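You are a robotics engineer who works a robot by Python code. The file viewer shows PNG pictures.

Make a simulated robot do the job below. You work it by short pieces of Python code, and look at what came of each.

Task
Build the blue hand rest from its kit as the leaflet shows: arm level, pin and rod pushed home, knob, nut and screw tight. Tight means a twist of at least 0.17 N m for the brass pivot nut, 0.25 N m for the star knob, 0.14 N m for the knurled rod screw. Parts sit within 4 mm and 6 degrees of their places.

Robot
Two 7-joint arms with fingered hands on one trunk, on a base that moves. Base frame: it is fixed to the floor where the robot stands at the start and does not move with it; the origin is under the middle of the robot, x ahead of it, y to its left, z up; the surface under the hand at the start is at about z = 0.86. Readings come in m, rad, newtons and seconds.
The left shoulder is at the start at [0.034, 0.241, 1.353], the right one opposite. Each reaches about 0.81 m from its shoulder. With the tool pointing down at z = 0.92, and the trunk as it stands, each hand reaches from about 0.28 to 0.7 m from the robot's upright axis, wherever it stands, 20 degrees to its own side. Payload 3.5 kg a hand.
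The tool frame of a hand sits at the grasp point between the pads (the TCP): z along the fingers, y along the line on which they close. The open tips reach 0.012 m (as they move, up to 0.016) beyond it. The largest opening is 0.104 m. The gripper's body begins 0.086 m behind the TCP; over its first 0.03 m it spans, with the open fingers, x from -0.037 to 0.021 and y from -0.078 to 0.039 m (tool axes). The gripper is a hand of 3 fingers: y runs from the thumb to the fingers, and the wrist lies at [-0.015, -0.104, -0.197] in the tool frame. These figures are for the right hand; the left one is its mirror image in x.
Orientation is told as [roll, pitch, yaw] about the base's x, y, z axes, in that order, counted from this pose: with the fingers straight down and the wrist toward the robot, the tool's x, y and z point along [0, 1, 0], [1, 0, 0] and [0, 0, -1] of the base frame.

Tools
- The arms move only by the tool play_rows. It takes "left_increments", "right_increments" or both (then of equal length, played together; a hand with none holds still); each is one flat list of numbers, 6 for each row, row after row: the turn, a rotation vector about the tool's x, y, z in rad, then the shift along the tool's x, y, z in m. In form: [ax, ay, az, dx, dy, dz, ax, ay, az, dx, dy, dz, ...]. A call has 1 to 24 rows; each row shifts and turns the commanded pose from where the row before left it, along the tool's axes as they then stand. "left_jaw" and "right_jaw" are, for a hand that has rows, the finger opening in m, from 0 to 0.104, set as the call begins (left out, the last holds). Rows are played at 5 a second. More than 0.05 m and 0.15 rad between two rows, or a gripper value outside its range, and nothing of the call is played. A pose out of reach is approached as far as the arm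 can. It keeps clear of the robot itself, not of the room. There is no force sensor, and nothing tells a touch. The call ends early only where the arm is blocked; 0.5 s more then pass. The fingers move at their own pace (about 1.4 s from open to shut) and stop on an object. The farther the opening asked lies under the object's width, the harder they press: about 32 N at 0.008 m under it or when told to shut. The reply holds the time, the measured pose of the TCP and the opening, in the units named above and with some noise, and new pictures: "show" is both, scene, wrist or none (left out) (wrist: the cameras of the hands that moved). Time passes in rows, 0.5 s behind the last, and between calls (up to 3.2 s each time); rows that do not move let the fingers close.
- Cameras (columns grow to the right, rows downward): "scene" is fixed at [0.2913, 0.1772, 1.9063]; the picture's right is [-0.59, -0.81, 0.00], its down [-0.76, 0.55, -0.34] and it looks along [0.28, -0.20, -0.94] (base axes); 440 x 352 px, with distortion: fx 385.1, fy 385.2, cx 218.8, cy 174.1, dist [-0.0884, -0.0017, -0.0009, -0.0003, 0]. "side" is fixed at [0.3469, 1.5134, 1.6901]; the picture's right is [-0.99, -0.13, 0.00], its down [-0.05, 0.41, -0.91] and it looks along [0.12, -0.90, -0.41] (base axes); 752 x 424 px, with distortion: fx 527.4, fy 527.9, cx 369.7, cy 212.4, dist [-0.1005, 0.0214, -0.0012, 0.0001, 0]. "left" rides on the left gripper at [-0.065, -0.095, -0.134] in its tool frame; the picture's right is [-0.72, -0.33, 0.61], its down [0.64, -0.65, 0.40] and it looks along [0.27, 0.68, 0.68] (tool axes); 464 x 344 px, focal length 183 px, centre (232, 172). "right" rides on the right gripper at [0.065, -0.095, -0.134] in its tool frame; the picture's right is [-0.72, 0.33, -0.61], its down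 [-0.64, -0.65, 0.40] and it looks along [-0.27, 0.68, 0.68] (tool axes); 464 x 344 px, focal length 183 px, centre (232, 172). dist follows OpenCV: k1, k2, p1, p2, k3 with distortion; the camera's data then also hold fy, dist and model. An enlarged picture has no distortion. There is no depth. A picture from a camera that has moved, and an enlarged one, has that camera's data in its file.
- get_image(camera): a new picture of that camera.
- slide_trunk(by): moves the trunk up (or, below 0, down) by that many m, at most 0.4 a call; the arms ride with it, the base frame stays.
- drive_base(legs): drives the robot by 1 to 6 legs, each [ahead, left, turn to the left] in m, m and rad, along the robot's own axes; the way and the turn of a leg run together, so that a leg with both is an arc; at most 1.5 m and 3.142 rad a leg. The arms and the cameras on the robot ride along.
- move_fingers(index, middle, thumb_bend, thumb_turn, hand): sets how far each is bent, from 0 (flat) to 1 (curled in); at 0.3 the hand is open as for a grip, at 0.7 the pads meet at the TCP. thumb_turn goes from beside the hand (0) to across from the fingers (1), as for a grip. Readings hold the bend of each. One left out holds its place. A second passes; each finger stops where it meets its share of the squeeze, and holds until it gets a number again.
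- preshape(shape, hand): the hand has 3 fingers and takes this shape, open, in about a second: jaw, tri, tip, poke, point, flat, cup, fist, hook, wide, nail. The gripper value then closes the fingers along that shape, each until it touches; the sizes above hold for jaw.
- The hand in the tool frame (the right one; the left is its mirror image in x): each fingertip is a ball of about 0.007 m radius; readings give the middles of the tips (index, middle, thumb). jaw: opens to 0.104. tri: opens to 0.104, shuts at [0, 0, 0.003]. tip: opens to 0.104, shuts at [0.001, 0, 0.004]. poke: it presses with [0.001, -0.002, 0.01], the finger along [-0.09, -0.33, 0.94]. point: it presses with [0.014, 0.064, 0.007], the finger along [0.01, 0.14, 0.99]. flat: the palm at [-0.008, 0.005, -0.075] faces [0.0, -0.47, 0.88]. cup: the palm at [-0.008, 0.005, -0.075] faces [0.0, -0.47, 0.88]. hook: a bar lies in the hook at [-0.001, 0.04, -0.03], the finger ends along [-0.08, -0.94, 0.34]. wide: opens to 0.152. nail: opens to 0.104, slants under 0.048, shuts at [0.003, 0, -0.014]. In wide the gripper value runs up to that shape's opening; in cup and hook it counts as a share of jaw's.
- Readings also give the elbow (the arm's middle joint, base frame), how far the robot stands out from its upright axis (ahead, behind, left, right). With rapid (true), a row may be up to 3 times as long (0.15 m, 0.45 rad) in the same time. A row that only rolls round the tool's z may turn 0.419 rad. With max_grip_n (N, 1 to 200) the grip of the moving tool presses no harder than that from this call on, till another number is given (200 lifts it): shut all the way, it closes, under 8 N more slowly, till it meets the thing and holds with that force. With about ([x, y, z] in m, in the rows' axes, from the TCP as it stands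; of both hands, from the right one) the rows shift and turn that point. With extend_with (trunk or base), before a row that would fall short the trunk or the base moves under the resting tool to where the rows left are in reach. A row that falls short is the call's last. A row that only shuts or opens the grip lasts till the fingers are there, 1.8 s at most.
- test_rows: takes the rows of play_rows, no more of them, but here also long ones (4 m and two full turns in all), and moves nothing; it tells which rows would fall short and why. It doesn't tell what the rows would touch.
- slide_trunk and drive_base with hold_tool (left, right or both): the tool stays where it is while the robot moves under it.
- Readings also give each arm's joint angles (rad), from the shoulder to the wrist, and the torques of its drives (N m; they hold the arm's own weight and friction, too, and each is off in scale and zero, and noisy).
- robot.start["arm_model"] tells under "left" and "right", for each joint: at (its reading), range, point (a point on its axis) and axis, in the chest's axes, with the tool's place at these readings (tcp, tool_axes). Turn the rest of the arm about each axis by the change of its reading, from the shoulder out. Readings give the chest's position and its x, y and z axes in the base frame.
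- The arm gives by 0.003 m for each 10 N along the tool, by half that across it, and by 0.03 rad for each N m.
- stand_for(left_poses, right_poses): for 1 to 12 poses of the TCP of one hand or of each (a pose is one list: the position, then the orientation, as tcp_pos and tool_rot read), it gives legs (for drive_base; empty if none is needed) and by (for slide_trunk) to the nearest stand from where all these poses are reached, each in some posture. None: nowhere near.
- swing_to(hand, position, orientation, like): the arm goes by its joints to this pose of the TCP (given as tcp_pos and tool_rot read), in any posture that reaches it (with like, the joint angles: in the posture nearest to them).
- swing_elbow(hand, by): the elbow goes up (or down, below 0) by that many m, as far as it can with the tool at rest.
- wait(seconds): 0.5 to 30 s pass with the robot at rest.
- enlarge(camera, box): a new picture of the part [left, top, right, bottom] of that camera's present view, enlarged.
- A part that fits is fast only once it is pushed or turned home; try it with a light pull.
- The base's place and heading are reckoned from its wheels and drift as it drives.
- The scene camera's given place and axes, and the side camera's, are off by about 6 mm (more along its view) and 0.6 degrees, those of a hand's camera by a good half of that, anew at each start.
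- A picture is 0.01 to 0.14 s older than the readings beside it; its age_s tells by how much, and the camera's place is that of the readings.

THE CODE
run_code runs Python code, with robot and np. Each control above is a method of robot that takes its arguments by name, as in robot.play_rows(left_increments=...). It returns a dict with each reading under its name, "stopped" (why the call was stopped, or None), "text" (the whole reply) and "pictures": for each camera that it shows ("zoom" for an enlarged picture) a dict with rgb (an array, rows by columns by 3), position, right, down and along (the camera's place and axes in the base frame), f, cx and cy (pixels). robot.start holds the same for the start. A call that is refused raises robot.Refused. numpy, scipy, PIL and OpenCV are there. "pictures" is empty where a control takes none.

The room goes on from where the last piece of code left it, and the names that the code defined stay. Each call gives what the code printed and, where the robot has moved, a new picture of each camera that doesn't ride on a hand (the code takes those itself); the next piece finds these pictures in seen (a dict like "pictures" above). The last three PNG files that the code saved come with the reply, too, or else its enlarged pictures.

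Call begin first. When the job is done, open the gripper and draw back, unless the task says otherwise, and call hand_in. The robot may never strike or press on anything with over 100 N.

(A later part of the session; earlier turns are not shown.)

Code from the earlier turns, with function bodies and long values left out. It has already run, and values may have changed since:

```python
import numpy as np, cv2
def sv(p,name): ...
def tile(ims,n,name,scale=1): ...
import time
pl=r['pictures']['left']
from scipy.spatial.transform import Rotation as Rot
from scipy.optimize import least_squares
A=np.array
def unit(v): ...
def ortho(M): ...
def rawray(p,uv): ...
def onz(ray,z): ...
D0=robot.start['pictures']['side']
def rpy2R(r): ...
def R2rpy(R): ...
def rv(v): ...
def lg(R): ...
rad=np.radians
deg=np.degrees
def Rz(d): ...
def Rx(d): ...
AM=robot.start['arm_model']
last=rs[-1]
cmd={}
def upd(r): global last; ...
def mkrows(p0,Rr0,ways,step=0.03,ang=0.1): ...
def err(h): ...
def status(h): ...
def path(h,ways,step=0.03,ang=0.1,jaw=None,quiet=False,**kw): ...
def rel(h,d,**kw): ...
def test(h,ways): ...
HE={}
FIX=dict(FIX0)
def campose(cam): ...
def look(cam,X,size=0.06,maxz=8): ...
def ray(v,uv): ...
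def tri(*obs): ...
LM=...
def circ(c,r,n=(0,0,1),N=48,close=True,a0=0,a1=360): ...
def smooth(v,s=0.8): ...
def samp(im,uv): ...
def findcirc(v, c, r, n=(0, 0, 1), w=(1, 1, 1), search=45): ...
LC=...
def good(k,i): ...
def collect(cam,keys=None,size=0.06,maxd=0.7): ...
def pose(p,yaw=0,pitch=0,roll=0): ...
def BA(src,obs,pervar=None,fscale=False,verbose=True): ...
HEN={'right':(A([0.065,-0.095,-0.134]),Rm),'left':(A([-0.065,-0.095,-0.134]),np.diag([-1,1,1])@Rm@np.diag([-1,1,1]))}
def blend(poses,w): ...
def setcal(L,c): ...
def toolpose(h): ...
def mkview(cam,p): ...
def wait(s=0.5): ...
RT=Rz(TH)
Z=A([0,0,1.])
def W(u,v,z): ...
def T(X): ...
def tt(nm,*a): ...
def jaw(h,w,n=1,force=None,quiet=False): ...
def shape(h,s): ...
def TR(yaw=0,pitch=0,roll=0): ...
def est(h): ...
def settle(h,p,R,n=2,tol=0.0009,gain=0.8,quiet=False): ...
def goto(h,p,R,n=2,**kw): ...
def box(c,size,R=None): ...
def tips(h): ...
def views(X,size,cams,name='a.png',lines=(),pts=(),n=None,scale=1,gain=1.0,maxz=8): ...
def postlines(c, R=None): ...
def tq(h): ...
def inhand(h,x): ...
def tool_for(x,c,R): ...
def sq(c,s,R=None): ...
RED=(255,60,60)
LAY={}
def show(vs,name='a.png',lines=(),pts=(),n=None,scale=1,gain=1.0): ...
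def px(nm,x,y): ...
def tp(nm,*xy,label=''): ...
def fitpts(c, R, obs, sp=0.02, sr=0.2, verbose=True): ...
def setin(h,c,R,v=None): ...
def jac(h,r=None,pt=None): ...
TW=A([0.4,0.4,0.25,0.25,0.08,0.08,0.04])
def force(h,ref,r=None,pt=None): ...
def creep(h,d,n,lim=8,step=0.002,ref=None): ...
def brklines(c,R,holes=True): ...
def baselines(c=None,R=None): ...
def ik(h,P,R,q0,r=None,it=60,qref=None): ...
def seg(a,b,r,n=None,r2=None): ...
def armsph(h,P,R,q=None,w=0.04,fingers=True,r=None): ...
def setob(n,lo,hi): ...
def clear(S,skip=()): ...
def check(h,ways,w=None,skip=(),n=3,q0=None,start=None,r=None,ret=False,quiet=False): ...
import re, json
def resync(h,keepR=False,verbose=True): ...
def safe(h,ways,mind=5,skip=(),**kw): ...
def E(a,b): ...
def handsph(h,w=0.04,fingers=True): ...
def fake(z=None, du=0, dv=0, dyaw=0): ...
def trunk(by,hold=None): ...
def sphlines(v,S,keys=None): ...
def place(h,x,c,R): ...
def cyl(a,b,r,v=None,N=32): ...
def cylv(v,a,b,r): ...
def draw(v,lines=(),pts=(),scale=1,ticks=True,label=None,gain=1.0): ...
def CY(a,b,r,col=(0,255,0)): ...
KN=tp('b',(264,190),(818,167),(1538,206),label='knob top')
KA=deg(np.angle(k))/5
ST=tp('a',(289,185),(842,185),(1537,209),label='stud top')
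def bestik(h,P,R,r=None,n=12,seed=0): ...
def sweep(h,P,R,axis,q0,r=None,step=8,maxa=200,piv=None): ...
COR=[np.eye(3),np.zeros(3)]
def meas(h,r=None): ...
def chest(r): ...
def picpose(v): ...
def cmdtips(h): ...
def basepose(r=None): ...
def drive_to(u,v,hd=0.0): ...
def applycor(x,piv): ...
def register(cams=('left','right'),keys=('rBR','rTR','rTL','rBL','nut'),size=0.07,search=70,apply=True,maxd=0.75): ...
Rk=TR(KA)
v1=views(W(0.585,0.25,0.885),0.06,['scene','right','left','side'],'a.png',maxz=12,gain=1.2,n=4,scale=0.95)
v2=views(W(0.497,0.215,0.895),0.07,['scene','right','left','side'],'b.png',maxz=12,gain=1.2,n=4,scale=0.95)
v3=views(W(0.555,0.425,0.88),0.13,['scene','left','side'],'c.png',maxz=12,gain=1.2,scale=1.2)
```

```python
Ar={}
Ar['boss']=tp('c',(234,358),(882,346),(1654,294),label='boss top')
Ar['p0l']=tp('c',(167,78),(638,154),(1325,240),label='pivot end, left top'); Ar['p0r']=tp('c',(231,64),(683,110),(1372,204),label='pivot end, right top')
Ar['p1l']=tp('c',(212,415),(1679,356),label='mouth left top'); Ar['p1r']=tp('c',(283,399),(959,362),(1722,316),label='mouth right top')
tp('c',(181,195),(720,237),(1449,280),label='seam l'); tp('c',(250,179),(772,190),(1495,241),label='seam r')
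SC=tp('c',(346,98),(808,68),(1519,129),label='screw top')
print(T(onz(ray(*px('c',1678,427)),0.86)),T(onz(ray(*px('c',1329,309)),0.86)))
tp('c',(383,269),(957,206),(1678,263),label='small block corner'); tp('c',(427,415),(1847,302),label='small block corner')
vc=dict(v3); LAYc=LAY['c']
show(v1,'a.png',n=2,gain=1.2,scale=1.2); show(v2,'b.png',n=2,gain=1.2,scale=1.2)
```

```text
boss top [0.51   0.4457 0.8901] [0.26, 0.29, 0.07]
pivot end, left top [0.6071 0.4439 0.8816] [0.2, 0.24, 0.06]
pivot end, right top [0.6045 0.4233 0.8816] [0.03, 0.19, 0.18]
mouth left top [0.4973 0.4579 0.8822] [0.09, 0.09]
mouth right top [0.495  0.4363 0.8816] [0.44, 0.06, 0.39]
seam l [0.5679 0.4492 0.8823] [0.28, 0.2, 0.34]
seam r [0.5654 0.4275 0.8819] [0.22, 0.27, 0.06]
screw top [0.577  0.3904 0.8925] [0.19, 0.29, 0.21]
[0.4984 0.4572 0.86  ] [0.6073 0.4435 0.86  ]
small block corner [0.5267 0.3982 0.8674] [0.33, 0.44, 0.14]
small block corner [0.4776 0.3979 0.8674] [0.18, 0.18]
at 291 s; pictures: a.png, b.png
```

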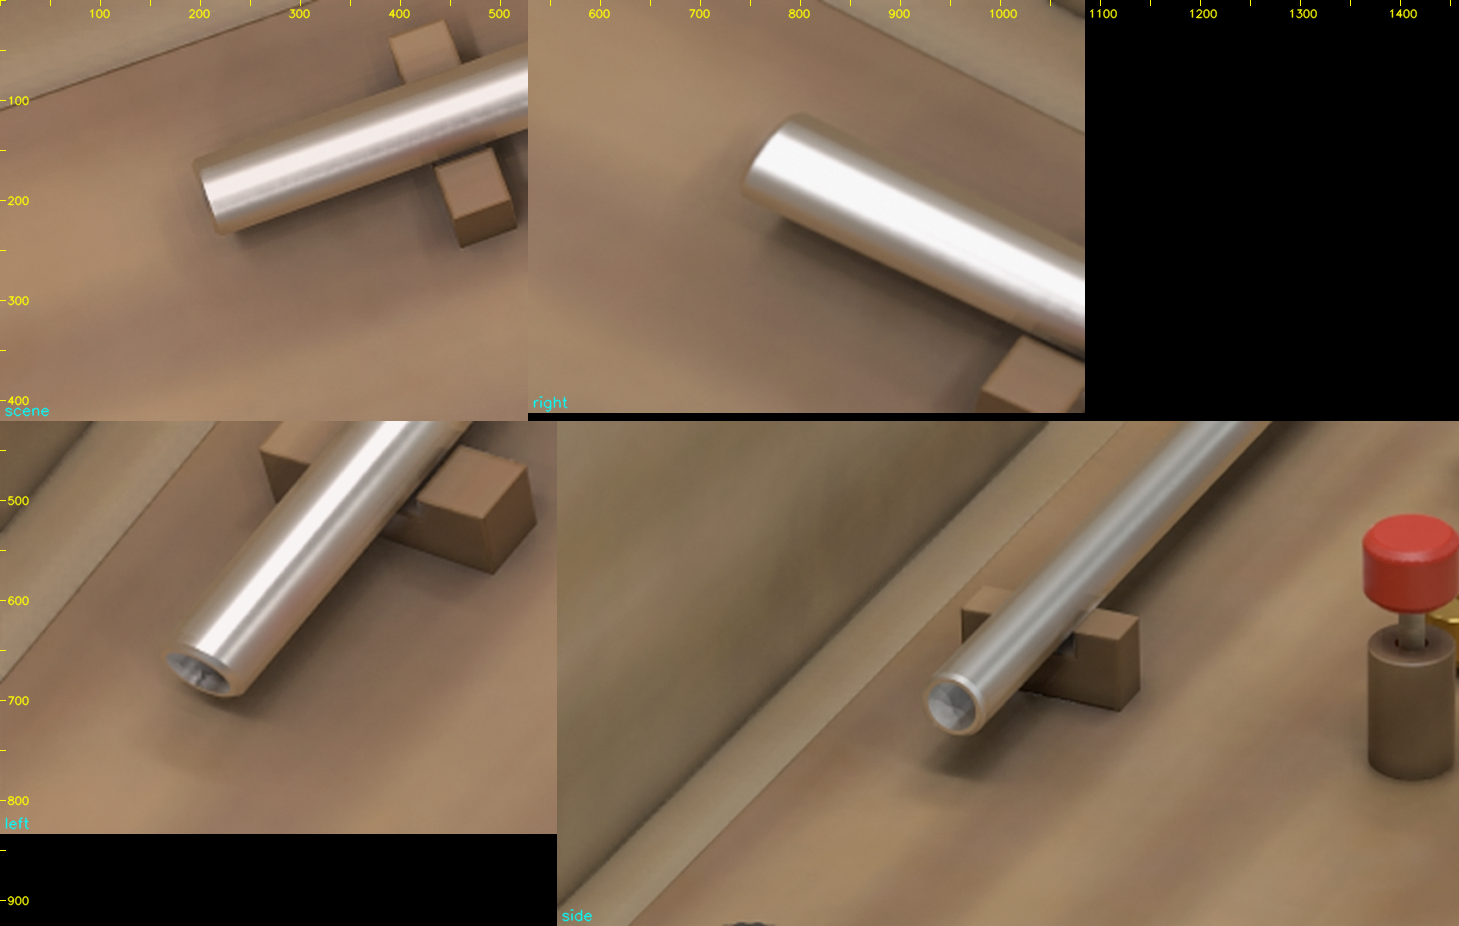

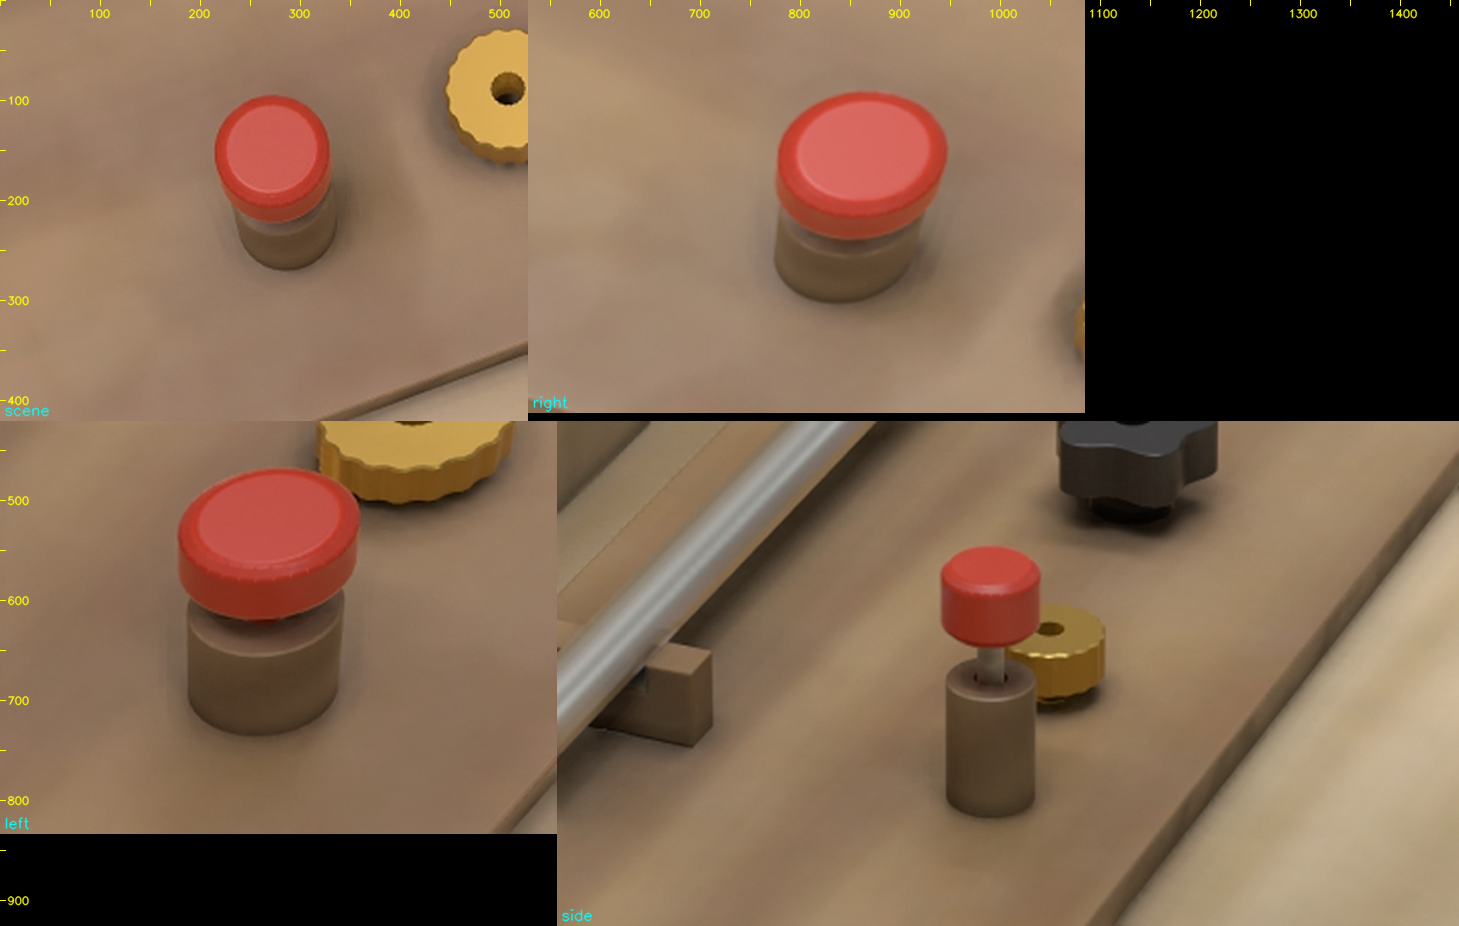

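```python
RL=tp('a',(205,197),(198,672),(951,705),label='rod left end')
PN=tp('b',(271,149),(863,149),(269,517),(990,565),label='pin top')
tp('b',(990,678),(990,678),label='x') if 0 else None
v=px('b',990,678)[0]
def onaxis(r,p,d):
    o,dd=r; M=np.stack([dd,-A(d,float)],1); t=np.linalg.lstsq(M,p-o,rcond=None)[0]; return p+t[1]*A(d,float)
print('holder top',T(onaxis(ray(*px('b',990,678)),PN,Z)),'head r',(1041-940)/1.2/2/v['f']*np.linalg.norm(PN-v['o']),'shaft r',(1005-977)/1.2/2/v['f']*np.linalg.norm(PN-v['o']),'head bottom',T(onaxis(ray(*px('b',990,627)),PN,Z)))
v=px('a',951,705)[0]; print('rod r',(985-922)/1.2/2/v['f']*np.linalg.norm(RL-v['o']))
setob('rod',(.582,-.085,.875),(.598,.258,.892)); setob('cradle1',(.57,.203,.86),(.61,.217,.881)); setob('cradle2',(.57,-.047,.86),(.61,-.033,.881))
setob('pin',(.486,.208,.86),(.508,.23,.92)); setob('nut',(.496,.148,.86),(.521,.174,.877)); setob('armp',(.495,.423,.86),(.608,.458,.89)); setob('screw',(.565,.379,.86),(.589,.402,.893)); setob('blk2',(.477,.382,.86),(.527,.399,.868))
safe('right',[(KN+Z*0.25,Rk)],quiet=True); jaw('right',0.052)
trunk(-0.17)
pk=KN-Z*0.007-Rk@A([0,-0.0005,0.003])
check('right',[(pk,Rk)],skip=('mat','table'))
safe('right',[(pk+Z*0.02,Rk)],mind=3,skip=('mat','table'),step=0.015,quiet=True); goto('right',pk+Z*0.016,Rk); wait()
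def star(c,R,a0=0):
    t=rad(np.arange(0,361,6)); r=0.01756+0.0025*np.cos(5*(t-rad(a0))); return c+np.c_[r*np.cos(t),r*np.sin(t),0*t]@R.T
vs=views(KN,0.1,['scene','right','side'],lines=[star(KN,RT,KA)],pts=tips('right'),scale=1.2)
```

```text
rod left end [0.593  0.2603 0.88  ] [0.09, 0.36, 0.28]
pin top [0.5021 0.2107 0.9184] [0.18, 0.38, 0.58, 0.38]
holder top [0.5021 0.2107 0.8903] head r 0.01102901000360068 shaft r 0.0030575473277308814 head bottom [0.5021 0.2107 0.903 ]
rod r 0.00709419059227036
clear [(93, ('fingers', 'leaflet'), '6/6'), (109, ('palm', 'leaflet'), '6/6'), (153, ('fingers', 'nose'), '5/6')] ik err 0.0 q [ 0.5   0.22 -0.55  1.38  0.01 -1.22  0.74]
right tri w 0.0523 tips [[7.2, 34.1, 4.3], [-9.3, 33.1, 3.4], [-0.1, -32.6, 3.1]] [0.49, 0.5, 0.51, 1.0]
chest [0.054, 0.2443, 1.397]
clear [(2, ('fingers', 'rod'), '5/5'), (59, ('palm', 'rod'), '5/5'), (62, ('fore', 'nose'), '4/5')] ik err 0.0 q [ 0.43  0.05 -0.32  1.11 -0.19 -0.93  0.62]
clear [(14, ('fingers', 'rod'), '4/4'), (63, ('fore', 'nose'), '4/4'), (67, ('fingers', 'nut'), '4/4')] ik err 0.0 q [ 0.42  0.06 -0.32  1.2  -0.17 -1.    0.59]
right at [0.5251 0.0693 0.8954] off mm [-0.1 -0.1 -0.5] deg [ 0.02 -0.04 -0.07] q [ 0.48  0.19 -0.56  1.18 -0.06 -1.    0.79]
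at 299 s; pictures: scene, side, a.png
```

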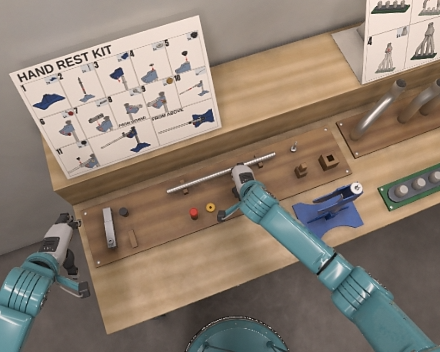

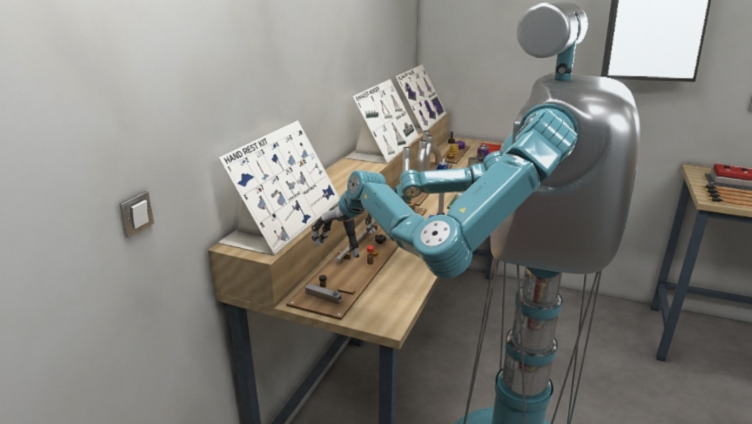

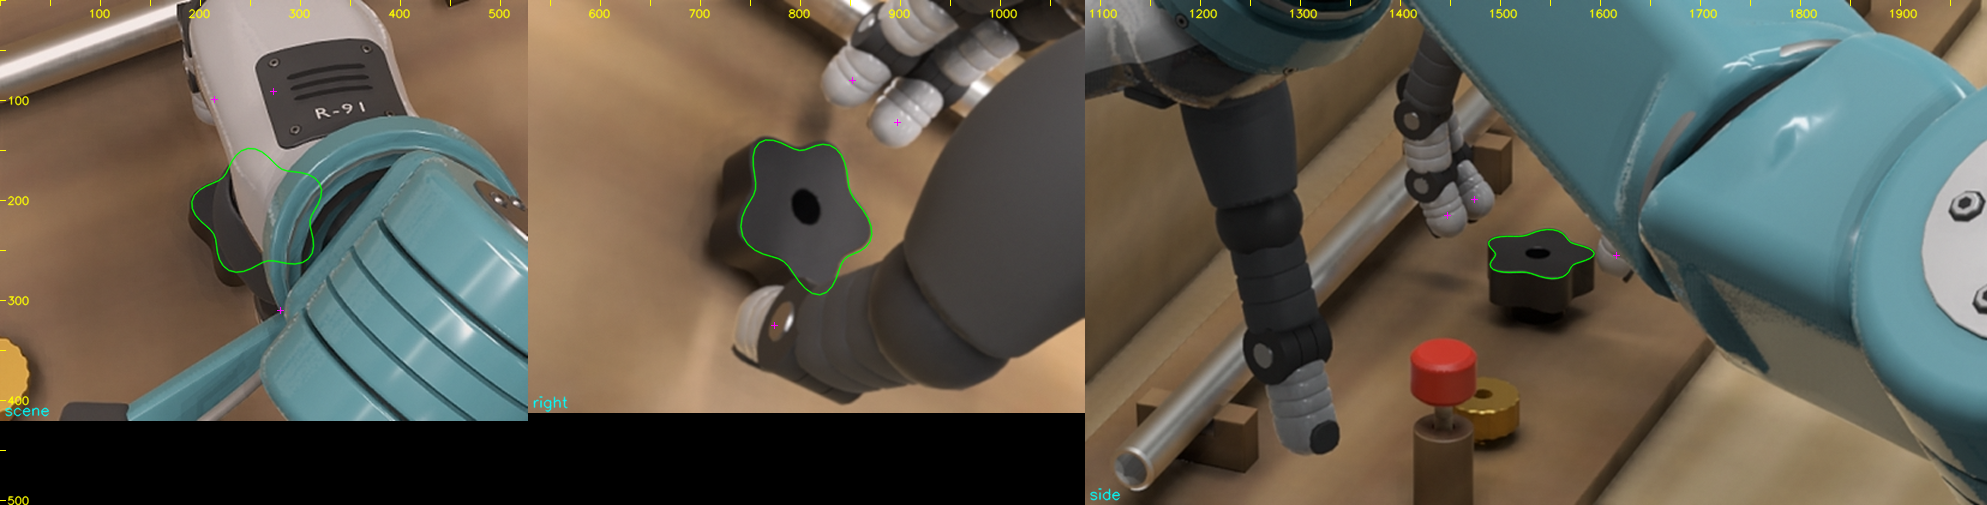

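```python
setob('rod',(.586,-.085,.873),(.600,.261,.887)); setob('pin',(.491,.1995,.86),(.513,.222,.919))
goto('right',pk,Rk,step=0.005); print([T(t-KN).round(4) for t in tips('right')])
jaw('right',0.042); jaw('right',0.0,force=15); jaw('right',0,n=2)
v=look('right',KN,0.06); knob_in=setin('right',KN,RT@Rz(KA),v)
rel('right',Z*0.04,step=0.008); wait(); jaw('right',0)
c,R=inhand('right',knob_in)
v2=look('right',c,0.06); v3=look('side',c,0.06)
tile([draw(v,[star(KN,RT,KA)],scale=1.2,gain=1.4),draw(v2,[star(c,R)],scale=1.2,gain=1.4),draw(v3,[star(c,R)],gain=1.4,scale=0.8)],3,'a.png'); print(knob_in)
```

```text
right at [0.5258 0.0697 0.8796] off mm [ 0.6  0.2 -0.2] deg [ 0.03  0.03 -0.08] q [ 0.49  0.17 -0.57  1.1  -0.07 -0.95  0.8 ]
[array([ 0.0349,  0.0013, -0.0069]), array([ 0.0314, -0.0159, -0.0076]), array([-0.0319,  0.0072, -0.0069])]
right tri w 0.04 tips [[8.0, 25.1, 4.4], [-9.0, 27.1, 4.1], [0.2, -25.9, 2.4]] [0.55, 0.55, 0.55, 1.0]
right tri w 0.0275 tips [[9.3, 18.2, 3.6], [-8.7, 19.1, 4.0], [0.0, -23.4, 2.3]] [0.62, 0.61, 0.58, 1.0]
right tri w 0.0258 tips [[9.3, 18.2, 3.6], [-8.8, 18.7, 3.5], [-0.2, -21.5, 2.6]] [0.61, 0.61, 0.59, 1.0]
right t 303.9 p [ 0.5248 -0.0682  0.9212] rpy [  0.2   0.  -27.1] err mm [-0.4  1.2  1.4] deg [ 0.15 -0.08 -0.04] w 0.0255 q [ 0.48  0.2  -0.55  1.28 -0.04 -1.09  0.77]
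right tri w 0.0254 tips [[9.3, 18.2, 3.6], [-8.8, 18.7, 3.5], [-0.2, -21.5, 2.6]] [0.61, 0.61, 0.59, 1.0]
(array([-0.0004, -0.0014, -0.0041]), array([[ 0.0022,  1.    ,  0.0011],
       [ 1.    , -0.0022,  0.0002],
       [ 0.0002,  0.0011, -1.    ]]))
at 305 s; pictures: scene, side, a.png
```

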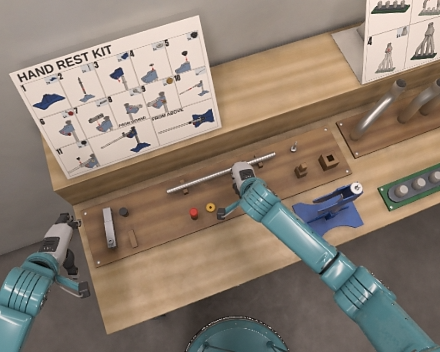

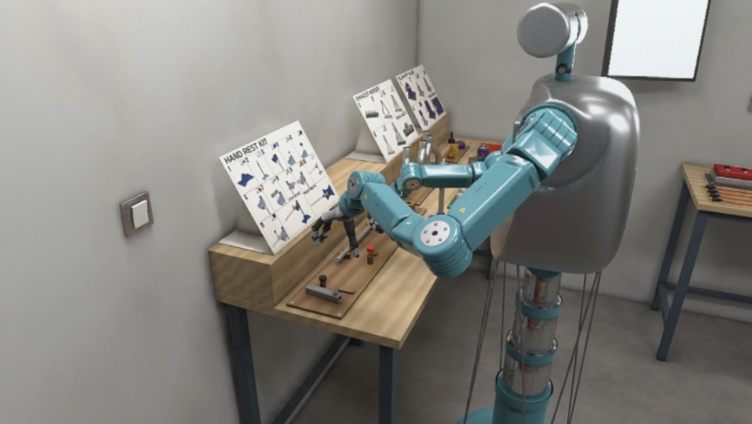

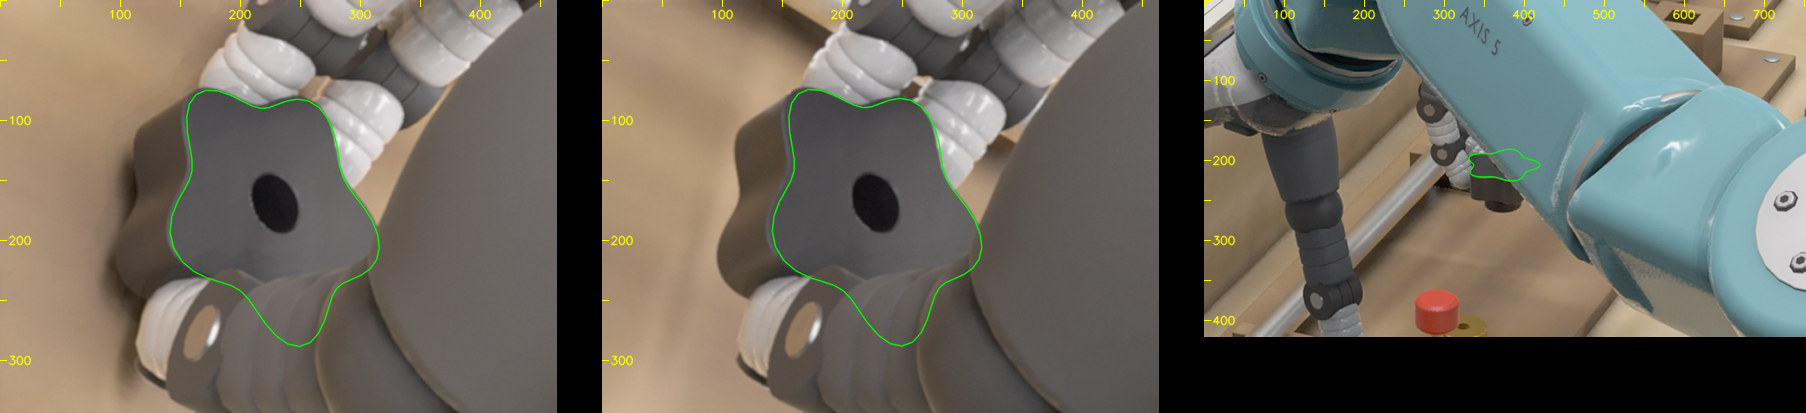

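```python
def fake(z,u,v,hd=0):
    x=np.interp(z,[0.9,1.2,1.354,1.458,1.58,1.66],[0.1,0.035,0.0147,0.005,0.0,0.0]); pit=np.interp(z,[0.9,1.2,1.354,1.458,1.58],[0.25,0.09,0.04,0.012,0.0])
    Rh=RT@Rz(hd); c=W(u,v,0)+Rh@A([x,0,z]); C=Rh@rv([0,pit,0])
    return {'chest position':COR[0].T@(c-COR[1]),'chest axes':(COR[0].T@C).T}
def FR(z,y):
    z=unit(RT@A(z,float)); y=RT@A(y,float); y=unit(y-z*(y@z)); return np.stack([np.cross(y,z),y,z],1)
def margin(h,q):
    lo,hi=A(AM[h]['range']).T; return np.minimum(q-lo,hi-q).min()
NOSE=W(0.375,-0.072,1.052)
for z in [1.45,1.55]:
  for u,v in [(-0.1,-0.1),(-0.1,0.0),(-0.17,-0.1),(-0.17,0)]:
    r=fake(z,u,v); P=ST+Z*0.015; q,e=ik('right',P,TR(10),[0.3,0.6,-0.4,1.8,0.2,-1.2,0.5],r,100)
    out=[]
    for zz in [(0,-1,0),(0,-1,-0.5)]:
        qs=bestik('left',NOSE,FR(zz,(1,0,0)),r,6); out.append(round(max([margin('left',q) for q in qs]+[-1]),2))
    print(z,u,v,round(e*1e3,1),A(sweep('right',P,TR(10),Z,q,r))+10,out)
```

```text
1.45 -0.1 -0.1 0.0 [-62 146] [np.float64(0.77), np.float64(1.02)]
1.45 -0.1 0.0 0.0 [-78 202] [np.float64(0.59), np.float64(0.73)]
1.45 -0.17 -0.1 0.0 [-78  98] [-1, np.float64(0.86)]
1.45 -0.17 0 0.0 [-102  106] [-1, np.float64(0.62)]
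1.55 -0.1 -0.1 0.0 [-86 122] [-1, np.float64(0.74)]
1.55 -0.1 0.0 0.0 [-126  130] [-1, np.float64(0.5)]
1.55 -0.17 -0.1 0.0 [-54  82] [-1, -1]
1.55 -0.17 0 0.0 [-78  90] [-1, -1]
at 305 s; pictures: none, as the robot has not moved
```

```python
safe('right',[(cmd['right'][0]+Z*0.2,cmd['right'][1])],skip=('mat',),quiet=True)
trunk(0.11)
drive_to(-0.085,-0.02,0); wait()
_=register(); status('right'); status('left'); sv(np.zeros((2,2,3),np.uint8),'a.png')
```

```text
clear [(54, ('fore', 'nose'), '1/10'), (56, ('fingers', 'rod'), '1/10'), (78, ('fingers', 'table'), '1/10')] ik err 0.0 q [ 0.68  0.25 -0.46  1.72  0.12 -1.69  0.65]
right cmd re-synced by mm [-0.7 -0.2  1.2] deg [0. 0. 0.] from reading mm [-1.   0.2  1.7]
chest [0.0485, 0.2458, 1.5077]
base at [-0.086 -0.023  0.   ] 0.0
register mm [ 0.2 -0.3] deg 0.11 [('left', 'rTR', np.float64(0.2)), ('left', 'rTL', np.float64(0.2)), ('left', 'rBL', np.float64(0.2)), ('left', 'nut', np.float64(0.2))]
right t 311.4 p [ 0.3889 -0.3199  1.2314] rpy [  0.1  -0.2 -27.4] err mm [ 0.2 -1.3  0.4] deg [-0.03 -0.18 -0.09] w 0.0238 q [ 0.63  0.13 -0.34  1.69 -0.01 -1.68  0.51]
left t 311.4 p [0.4539 0.1007 1.1694] rpy [ -0.1  -0.2 -30. ] err mm [-1.   0.1 -0.5] deg [-0.21 -0.14 -0.06] w 0.1039 q [ 0.55  0.71 -0.61  1.8   0.66 -1.22  0.38]
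at 311 s; pictures: scene, side
```

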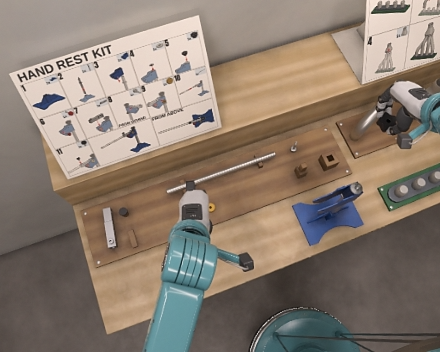

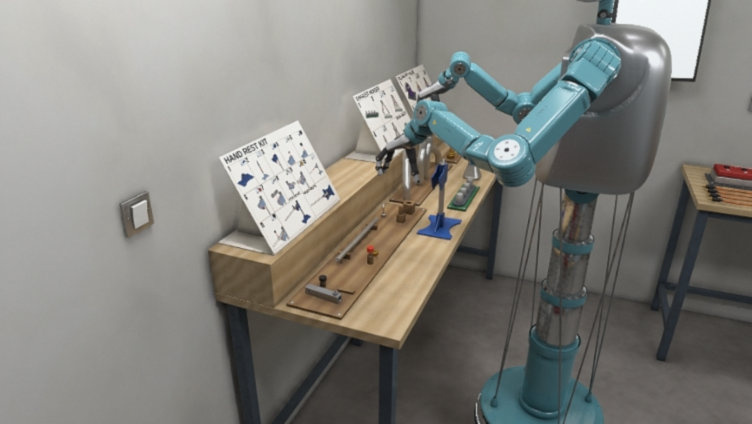

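```python
def segdist(S,a,b):
    d=b-a; t=np.clip((S[:,:3]-a)@d/(d@d),0,1); return (np.linalg.norm(S[:,:3]-(a+t[:,None]*d),axis=1)-S[:,3]).min()
def torso(r=None):
    c,C=chest(r or last); return np.concatenate([seg(c+C@[0,y,-0.36],c+C@[0,y,0.0],0.125) for y in(-0.06,0.06)])
def sdist(S1,S2): return float((np.linalg.norm(S1[:,None,:3]-S2[None,:,:3],axis=2)-S1[:,None,3]-S2[None,:,3]).min())
def observer(h,X,campos,avoid=None,keep=('scene','side'),N=1500,seed=0,mind=0.03,top=4,w=0.02,spread=0.015):
    rng=np.random.default_rng(seed); out=[]; q0=A(last[h+'_joint angles']); TS=torso()
    for i in range(N):
        o=A(campos)+rng.normal(0,spread,3); d=unit(X-o)
        a=unit([rng.uniform(-.9,.9),rng.uniform(-.65,.65),1]) # target's direction in the camera
        Rc=Rot.align_vectors([d],[a])[0].as_matrix(); Rc=rv(d*rng.uniform(0,2*np.pi))@Rc
        R=Rc@HE[h][1].T; P=o-R@HE[h][0]
        S=armsph(h,P,R,None,w); own=np.concatenate([S['fingers'],S['palm'],S['flange']])
        if segdist(own,o+d*0.03,X)<0.015: continue
        if clear(S)[0][0]<mind*1000: continue
        if np.linalg.norm(lg(R@cmd[h][1].T))>2.2: continue
        q,e=ik(h,P,R,q0,None,40)
        if e>5e-4 or margin(h,q)<0.25: continue
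        S=armsph(h,P,R,q,w); Sa=np.concatenate(list(S.values()))
        cl=clear(S)[0][0]/1000
        if avoid is not None: cl=min(cl,sdist(Sa,avoid))
        cl=min(cl,sdist(np.concatenate([S[k] for k in S if k!='upper']),TS))
        if cl<mind: continue
        occ=min([segdist(Sa,FIX[c][0],X) for c in keep]+[1])
        out.append((min(occ,0.03)*20+min(cl,0.06)*8-0.1*np.linalg.norm(q-q0)-np.linalg.norm(o-campos)*4,P,R,q,cl,occ))
    out.sort(key=lambda x:-x[0])
    for s,P,R,q,cl,occ in out[:top]: print(round(s,2),T(P).round(3),'rpy',deg(R2rpy(RT.T@R)).round(0),'q',q.round(2),'clear',round(cl,3),'occ',round(occ,3))
    return out
def swept(h,poses,w=0.05):
    q=A(last[h+'_joint angles']); Ss=[]
    _,ps=mkrows(*cmd[h],poses,0.04,0.25)
    for P,R in ps:
        q,e=ik(h,P,R,q); Ss.append(np.concatenate(list(armsph(h,P,R,q,w).values())))
    return np.concatenate(Ss)
PKz=ST+Z*0.02
av=swept('right',[(PKz,TR(0)),(PKz,TR(130)),(PKz,TR(0)),(PKz,TR(-86))])
t=time.time(); oo=observer('left',ST,W(0.23,-0.10,1.08),av); print(time.time()-t)
```

```text
8.778433084487915
at 311 s; pictures: none, as the robot has not moved
```

```python
from collections import Counter
def observer(h,X,campos,avoid=None,keep=('scene','side'),N=1500,seed=0,mind=0.03,top=4,w=0.02,spread=0.02,maxrot=2.6):
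    rng=np.random.default_rng(seed); out=[]; q0=A(last[h+'_joint angles']); TS=torso(); why=Counter()
    for i in range(N):
        o=A(campos)+rng.normal(0,spread,3); d=unit(X-o)
        a=unit([rng.uniform(-1.05,1.05),rng.uniform(-.75,.75),1])
        Rc=rv(unit(np.cross(a,d))*np.arccos(a@d)); Rc=rv(d*rng.uniform(0,2*np.pi))@Rc
        R=Rc@HE[h][1].T; P=o-R@HE[h][0]
        if np.linalg.norm(lg(R@cmd[h][1].T))>maxrot: why['rot']+=1; continue
        S=armsph(h,P,R,None,w); own=np.concatenate([S['fingers'],S['palm'],S['flange']])
        if segdist(own,o+d*0.03,X)<0.012: why['own']+=1; continue
        if clear(S)[0][0]<mind*1000: why['hand']+=1; continue
        q,e=ik(h,P,R,q0,None,50)
        if e>5e-4 or margin(h,q)<0.2: why['ik']+=1; continue
        S=armsph(h,P,R,q,w); Sa=np.concatenate(list(S.values()))
        cl=clear(S)[0][0]/1000
        if cl<mind: why['arm']+=1; continue
        if avoid is not None: cl=min(cl,sdist(Sa,avoid))
        if cl<mind: why['avoid']+=1; continue
        cl=min(cl,0.02+sdist(np.concatenate([S[k] for k in S if k!='upper']),TS))
        if cl<mind: why['torso']+=1; continue
        occ=min([segdist(Sa,FIX[c][0],X) for c in keep]+[1])
        out.append((min(occ,0.03)*20+min(cl,0.06)*8-0.1*np.linalg.norm(q-q0)-np.linalg.norm(o-campos)*4,P,R,q,cl,occ,o))
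    out.sort(key=lambda x:-x[0]); print(dict(why),len(out))
    for s,P,R,q,cl,occ,o in out[:top]: print(round(s,2),T(P).round(3),'cam',T(o).round(3),'rpy',deg(R2rpy(RT.T@R)).round(0),'q',q.round(2),'clear',round(cl,3),'occ',round(occ,3))
    return out
oo=observer('left',ST,W(0.22,-0.04,1.07),av,N=2500,spread=0.03)
```

```text
{'own': 730, 'torso': 58, 'hand': 660, 'rot': 551, 'avoid': 237, 'ik': 221} 43
0.66 [ 0.267 -0.202  1.141] cam [ 0.209 -0.051  1.071] rpy [ 113.   21. -107.] q [ 0.49  0.09 -1.62  1.3  -1.82 -0.58  0.29] clear 0.051 occ 0.105
0.61 [ 0.293 -0.193  1.103] cam [ 0.21  -0.038  1.084] rpy [  94.   29. -109.] q [ 0.58  0.09 -1.65  1.4  -0.96 -0.54 -0.33] clear 0.039 occ 0.076
0.57 [ 0.273 -0.044  0.959] cam [ 0.171 -0.005  1.099] rpy [ -3.   1. -53.] q [ 0.41  0.23 -1.09  1.36  0.51 -0.76  0.01] clear 0.043 occ 0.043
0.56 [ 0.251 -0.149  1.125] cam [0.224 0.011 1.056] rpy [  92.   -0. -134.] q [ 0.2   0.25 -0.98  1.45 -0.87  0.57 -0.47] clear 0.055 occ 0.097
at 311 s; pictures: none, as the robot has not moved
```

```python
safe('left',[(W(0.25,0.42,1.05),TR(30)),(W(0.08,0.52,0.95),TR(55))])
def knobpose(yaw,z,dx=0,dy=0): return place('right',knob_in,ST+W(dx,dy,z),TR(yaw))
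safe('right',[knobpose(10,0.06)],step=0.02)
print(last['text'].split('allow')[-1][:60])
goto('right',*knobpose(10,0.031),step=0.006); wait()
c,R=inhand('right',knob_in)
def knoblines(c,R): return [star(c,R),star(c-R[:,2]*0.014,R),circ(c,0.0045,R[:,2]),CY(c-R[:,2]*0.014,c-R[:,2]*0.024,0.01)]
vs=views(ST+Z*0.012,0.065,['scene','right','side'],'a.png',scale=1.2,maxz=14,gain=1.6)
show(vs,'b.png',scale=1.2,gain=1.6,lines=knoblines(c,R)+[CY(ST-Z*0.0005,ST-Z*0.015,0.0039,RED)])
```

```text
clear [(154, ('fingers', 'table'), '21/27'), (198, ('fingers', 'leaflet'), '1/27'), (219, ('fingers', 'pin'), '5/27')] ik err 0.0 q [-0.79  0.73  0.12  1.68 -0.1  -0.71  1.54]
left t 315.6 p [0.211 0.481 0.949] rpy [-0.2  0.1 39.6] err mm [-1.5 -0.3 -1. ] deg [-0.25 -0.06 -0.36] w 0.1039 q [-0.79  0.71  0.12  1.67 -0.11 -0.69  1.53]
clear [(44, ('fingers', 'knobtop'), '7/7'), (46, ('fingers', 'posttop'), '7/7'), (63, ('fingers', 'brk'), '7/7')] ik err 0.0 q [ 0.36  0.18 -0.46  1.93  0.12 -1.55  0.35]
right t 317.5 p [ 0.3263 -0.2372  1.1708] rpy [ 0.2 -0.1 -5.3] err mm [-0.  -1.8  0. ] deg [ 0.22 -0.08 -0.28] w 0.0237 q [ 0.4   0.24 -0.52  1.93  0.17 -1.54  0.43]
 a turn about the tool's z of: [1.222, -3.491]
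trunk travel 
right at [ 0.3771 -0.1435  1.1423] off mm [ 0.8 -1.1  0.6] deg [ 0.03 -0.16 -0.08] q [ 0.35  0.25 -0.53  1.88  0.15 -1.44  0.43]
at 321 s; pictures: scene, side, a.png, b.png
```

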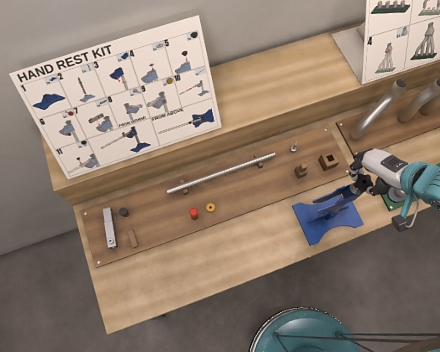

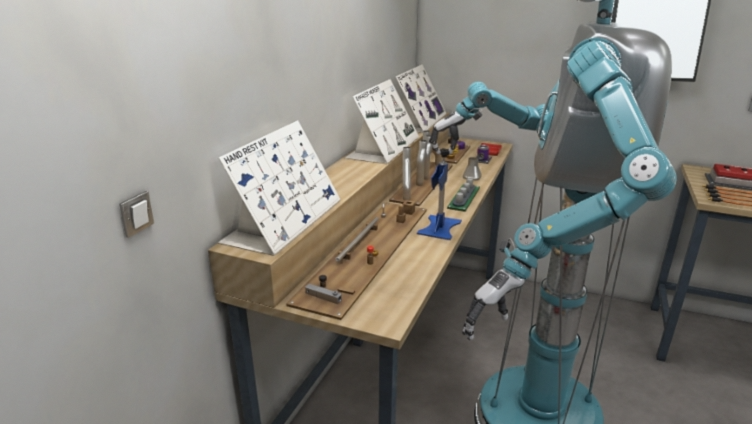

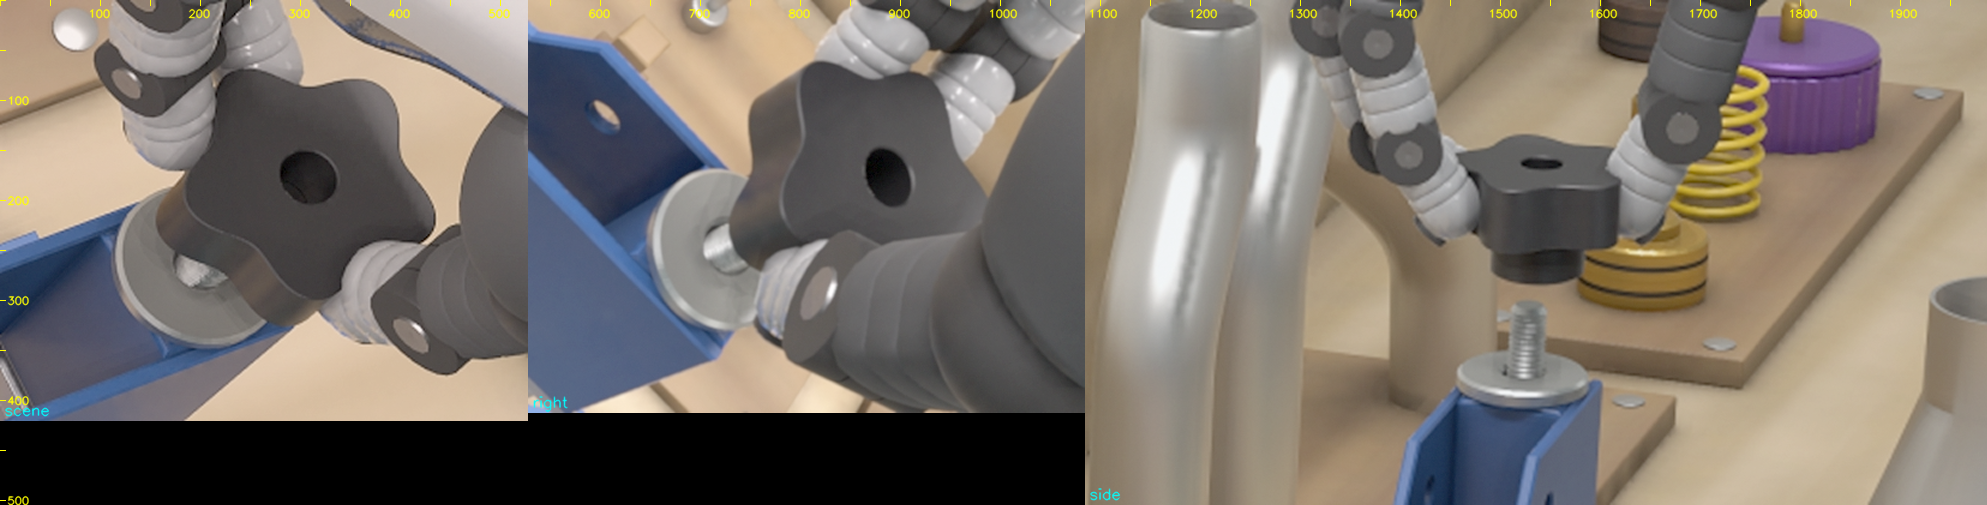

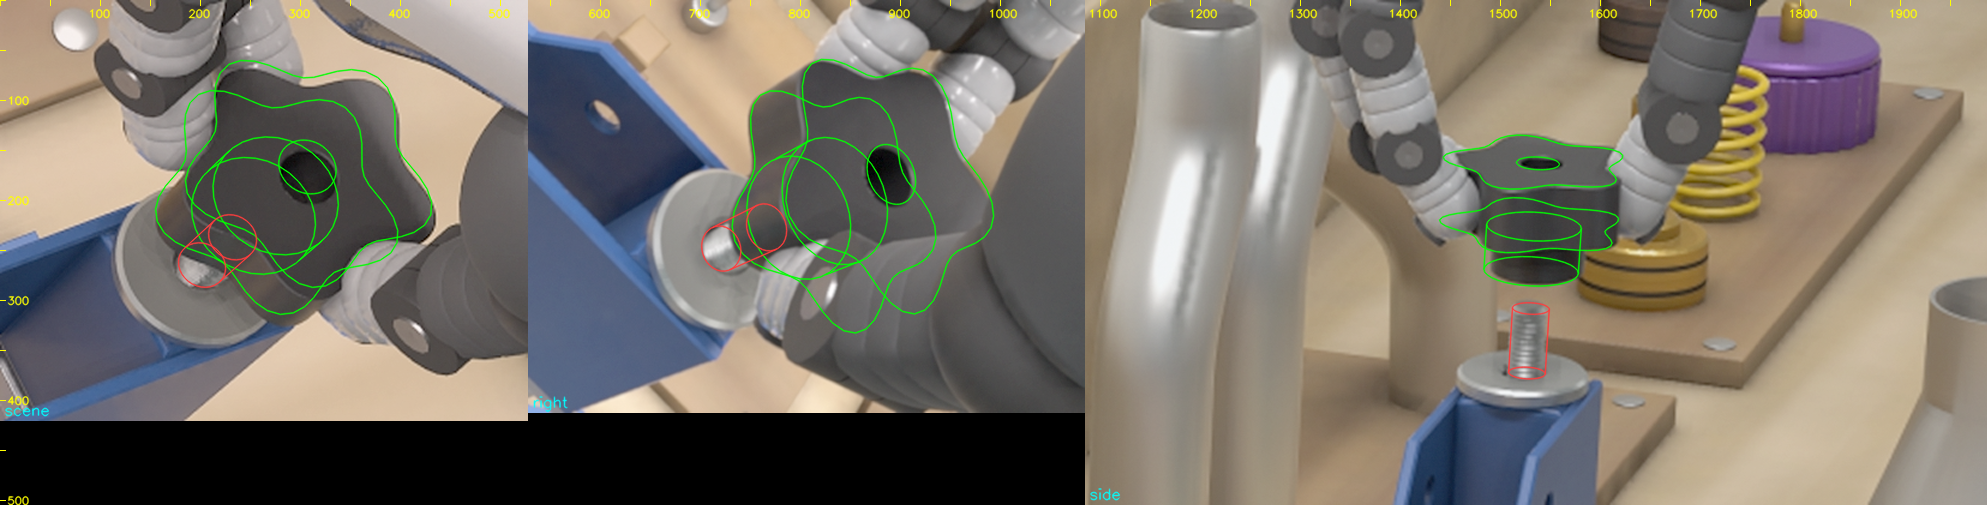

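```python
Xk=tp('a',(308,177),(889,177),(1541,162),label='knob top'); d=T(Xk-ST); print(d*1000)
knob_in=setin('right',Xk,R,vs['right']); print(knob_in[0])
rel('right',W(-d[0],-d[1],-0.004),step=0.002,quiet=True); wait()
vs=views(ST+Z*0.012,0.065,['scene','right','side'],'a.png',scale=1.2,maxz=14,gain=1.6)
def knobtop(vs,guess):
    o=[]
    for cam,v in vs.items():
        uv,i=findcirc(v,guess,0.0045,w=(-1,-1,-1),search=14)
        if i['rms']<0.7 and i['score']>5: o.append((v,uv))
        else: print(cam,'skip',i)
    return tri(*o)
X,e=knobtop(vs,inhand('right',knob_in)[0]); print(T(X-ST)*1000,e)
print(test('right',[knobpose(y,0.03) for y in (60,110,156,110,60,10,-30,-60,-72,-84)]))
```

```text
knob top [ 0.3743 -0.1435  1.1467] [0.52, 0.37, 0.37]
[-0.605  -0.5261 31.8492]
[ 0.0004 -0.0027 -0.0047]
[-0.9241 -0.2294 27.4827] [0.46, 0.36, 0.26]
every row is in reach
right fingertips at the last pose, as now bent (base frame): [[0.332, -0.257, 1.136], [0.314, -0.255, 1.137], [0.329, -0.219, 1.138]]
at 322 s; pictures: scene, side, a.png
```

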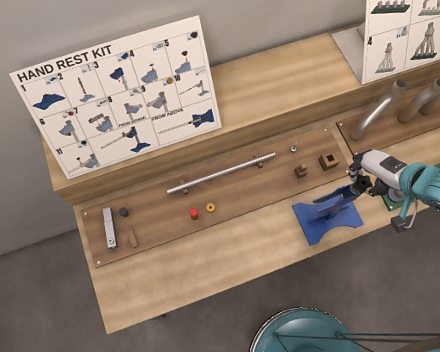

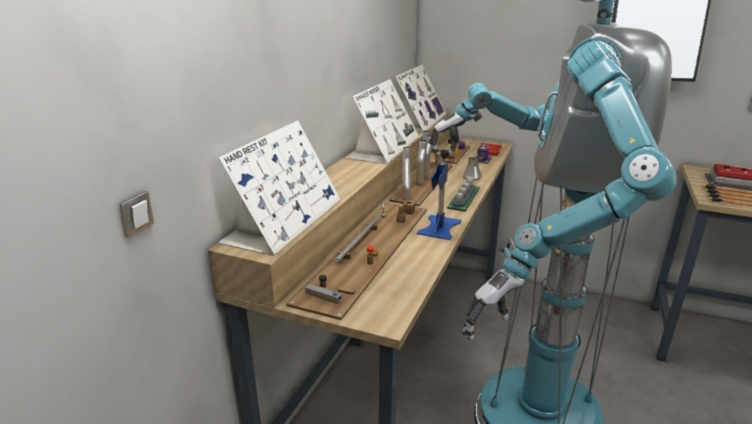

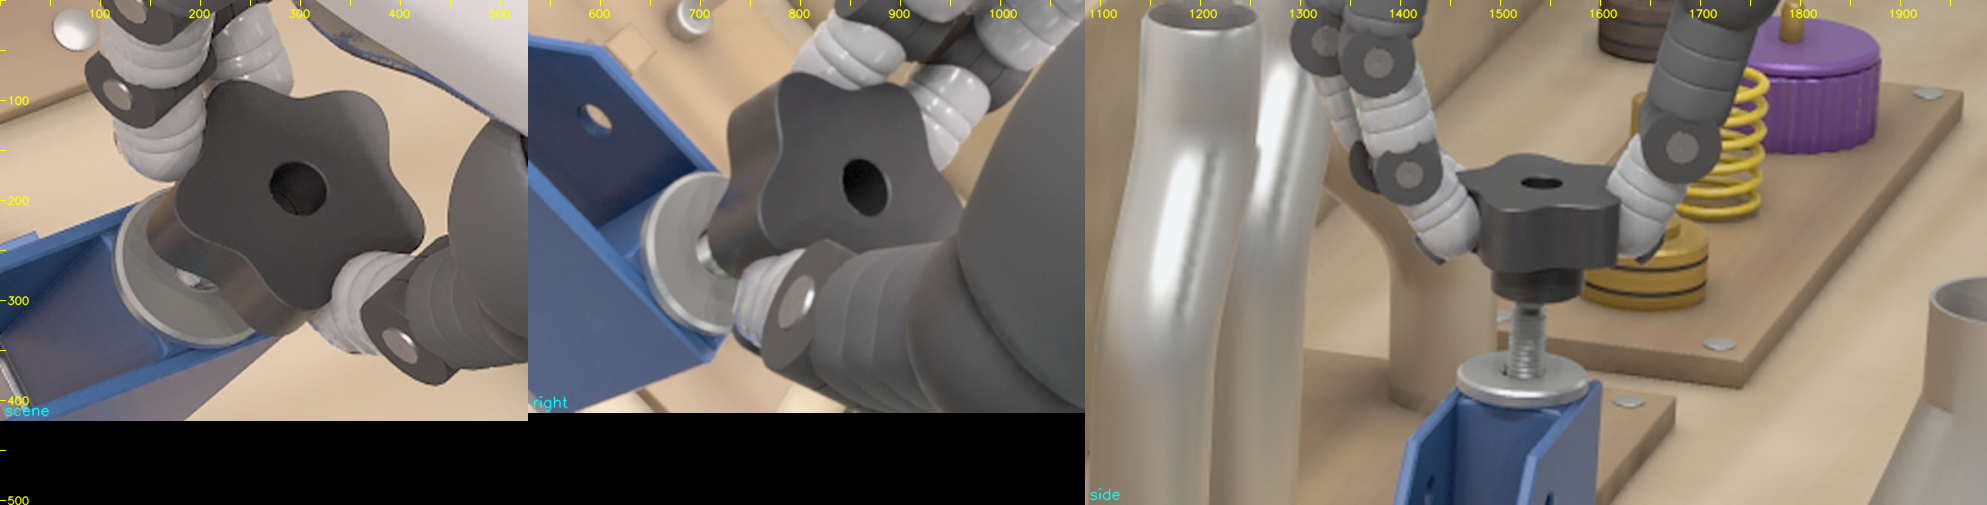

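```python
def wrench(h,ref,r=None,pt=None):
    r=r or last; J=jac(h,r,pt); d=A(r[h+'_joint torques'])-A(ref[h+'_joint torques'])
    x=np.linalg.lstsq(np.r_[J/TW[:,None],np.diag([1/20]*3+[1/1.0]*3)],np.r_[d/TW,np.zeros(6)],rcond=None)[0]; return T(x[:3]),T(x[3:])
def arc(y0,y1,z0,z1,ff=None,st=7.2):
    n=max(1,int(round(abs(y1-y0)/st))); out=[]
    for i in range(1,n+1):
        y=y0+(y1-y0)*i/n; d=ff(y) if ff else np.zeros(3)
        out.append(knobpose(y,z0+(z1-z0)*i/n+d[2],d[0],d[1]))
    return out
rel('right',Z*0.012,quiet=True)
DR={}
ys=[10,48,84,120,156,120,84,48,12,-24,-60,-24,12]
for a,b in zip(ys[:-1],ys[1:]):
    path('right',arc(a,b,0.04,0.04),ang=0.14,quiet=True)
    P,Q=est('right'); e=T(P+Q@knob_in[0]-ST-Z*0.04)*1000; DR[np.sign(b-a),b]=(e,last)
    print(b,e.round(1),deg(T(lg(Q@TR(b).T))).round(2),A(last['right_joint angles']).round(2),tq('right'),clear(armsph('right',P,Q,A(last['right_joint angles']),0.03),('knobtop','posttop','brk'))[0])
```

```text
48 [ 0.8 -1.2  1.6] [ 0.27 -0.08 -0.21] [ 0.49  0.42 -0.54  1.75  0.76 -1.3  -0.21] [11.    0.87  3.72  4.19  0.23  0.56  0.01] (60, 'fingers', 'nose')
84 [0.1 0.3 0.2] [ 0.45 -0.31  0.05] [ 0.68  0.41 -0.62  1.46  1.21 -1.41 -0.92] [12.7   0.96  3.6   3.88  0.58  0.32  0.05] (58, 'fingers', 'nose')
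120 [ 0.9 -1.4  0.3] [0.02 0.15 0.12] [ 0.9   0.28 -0.75  1.05  1.37 -1.7  -1.57] [13.85  0.83  3.38  3.91  0.49  0.07  0.11] (58, 'fingers', 'nose')
156 [ 1.8 -1.1  1.1] [-0.08 -0.01 -0.16] [ 1.13  0.09 -1.03  0.63  1.42 -1.89 -2.22] [15.5  -0.04  2.93  2.89  0.33 -0.4   0.09] (61, 'fingers', 'nose')
120 [ 1.6 -1.  -0.7] [0.11 0.03 0.05] [ 0.98  0.35 -0.96  1.06  1.56 -1.58 -1.56] [14.03  0.76  4.21  3.31  0.56  0.05  0.1 ] (57, 'fingers', 'nose')
84 [ 1.9 -1.3  0.2] [ 0.4  -0.31 -0.23] [ 0.81  0.54 -0.89  1.45  1.4  -1.23 -0.87] [12.48  2.01  4.88  3.55  0.51  0.53  0.03] (59, 'fingers', 'nose')
48 [ 1.4 -1.1  0.5] [ 0.07 -0.4  -0.1 ] [ 0.67  0.6  -0.86  1.76  0.89 -1.1  -0.02] [11.84  1.6   4.61  3.56  0.08  0.65  0.01] (59, 'fingers', 'nose')
12 [ 1.2 -1.3  0.3] [ 0.28 -0.2  -0.15] [ 0.56  0.49 -0.83  1.89  0.35 -1.37  0.7 ] [11.05  0.88  3.91  3.95 -0.35  0.55  0.  ] (63, 'fingers', 'nose')
-24 [ 0.7 -0.5  1.1] [ 0.41 -0.2   0.14] [ 0.53  0.26 -0.8   1.82 -0.04 -1.75  1.16] [10.34 -0.81  3.27  4.02 -0.64  0.33  0.07] (66, 'fingers', 'nose')
-60 [ 0.7 -1.4  0.4] [ 0.04 -0.17 -0.42] [ 0.52 -0.05 -0.63  1.56 -0.43 -2.02  1.45] [10.92 -3.39  1.07  4.98 -0.68  0.19  0.08] (62, 'fingers', 'nose')
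-24 [-0.  -0.6  0.9] [ 0.21 -0.53  0.06] [ 0.48  0.2  -0.73  1.82 -0.13 -1.75  1.08] [ 9.89 -1.57  2.71  4.26 -0.57  0.48  0.1 ] (65, 'fingers', 'nose')
12 [-1.8 -0.7  0.4] [ 0.27 -0.46  0.14] [ 0.48  0.42 -0.71  1.9   0.29 -1.41  0.6 ] [ 9.77  0.92  3.8   4.27 -0.26  0.66  0.12] (62, 'fingers', 'nose')
at 340 s; pictures: scene, side
```

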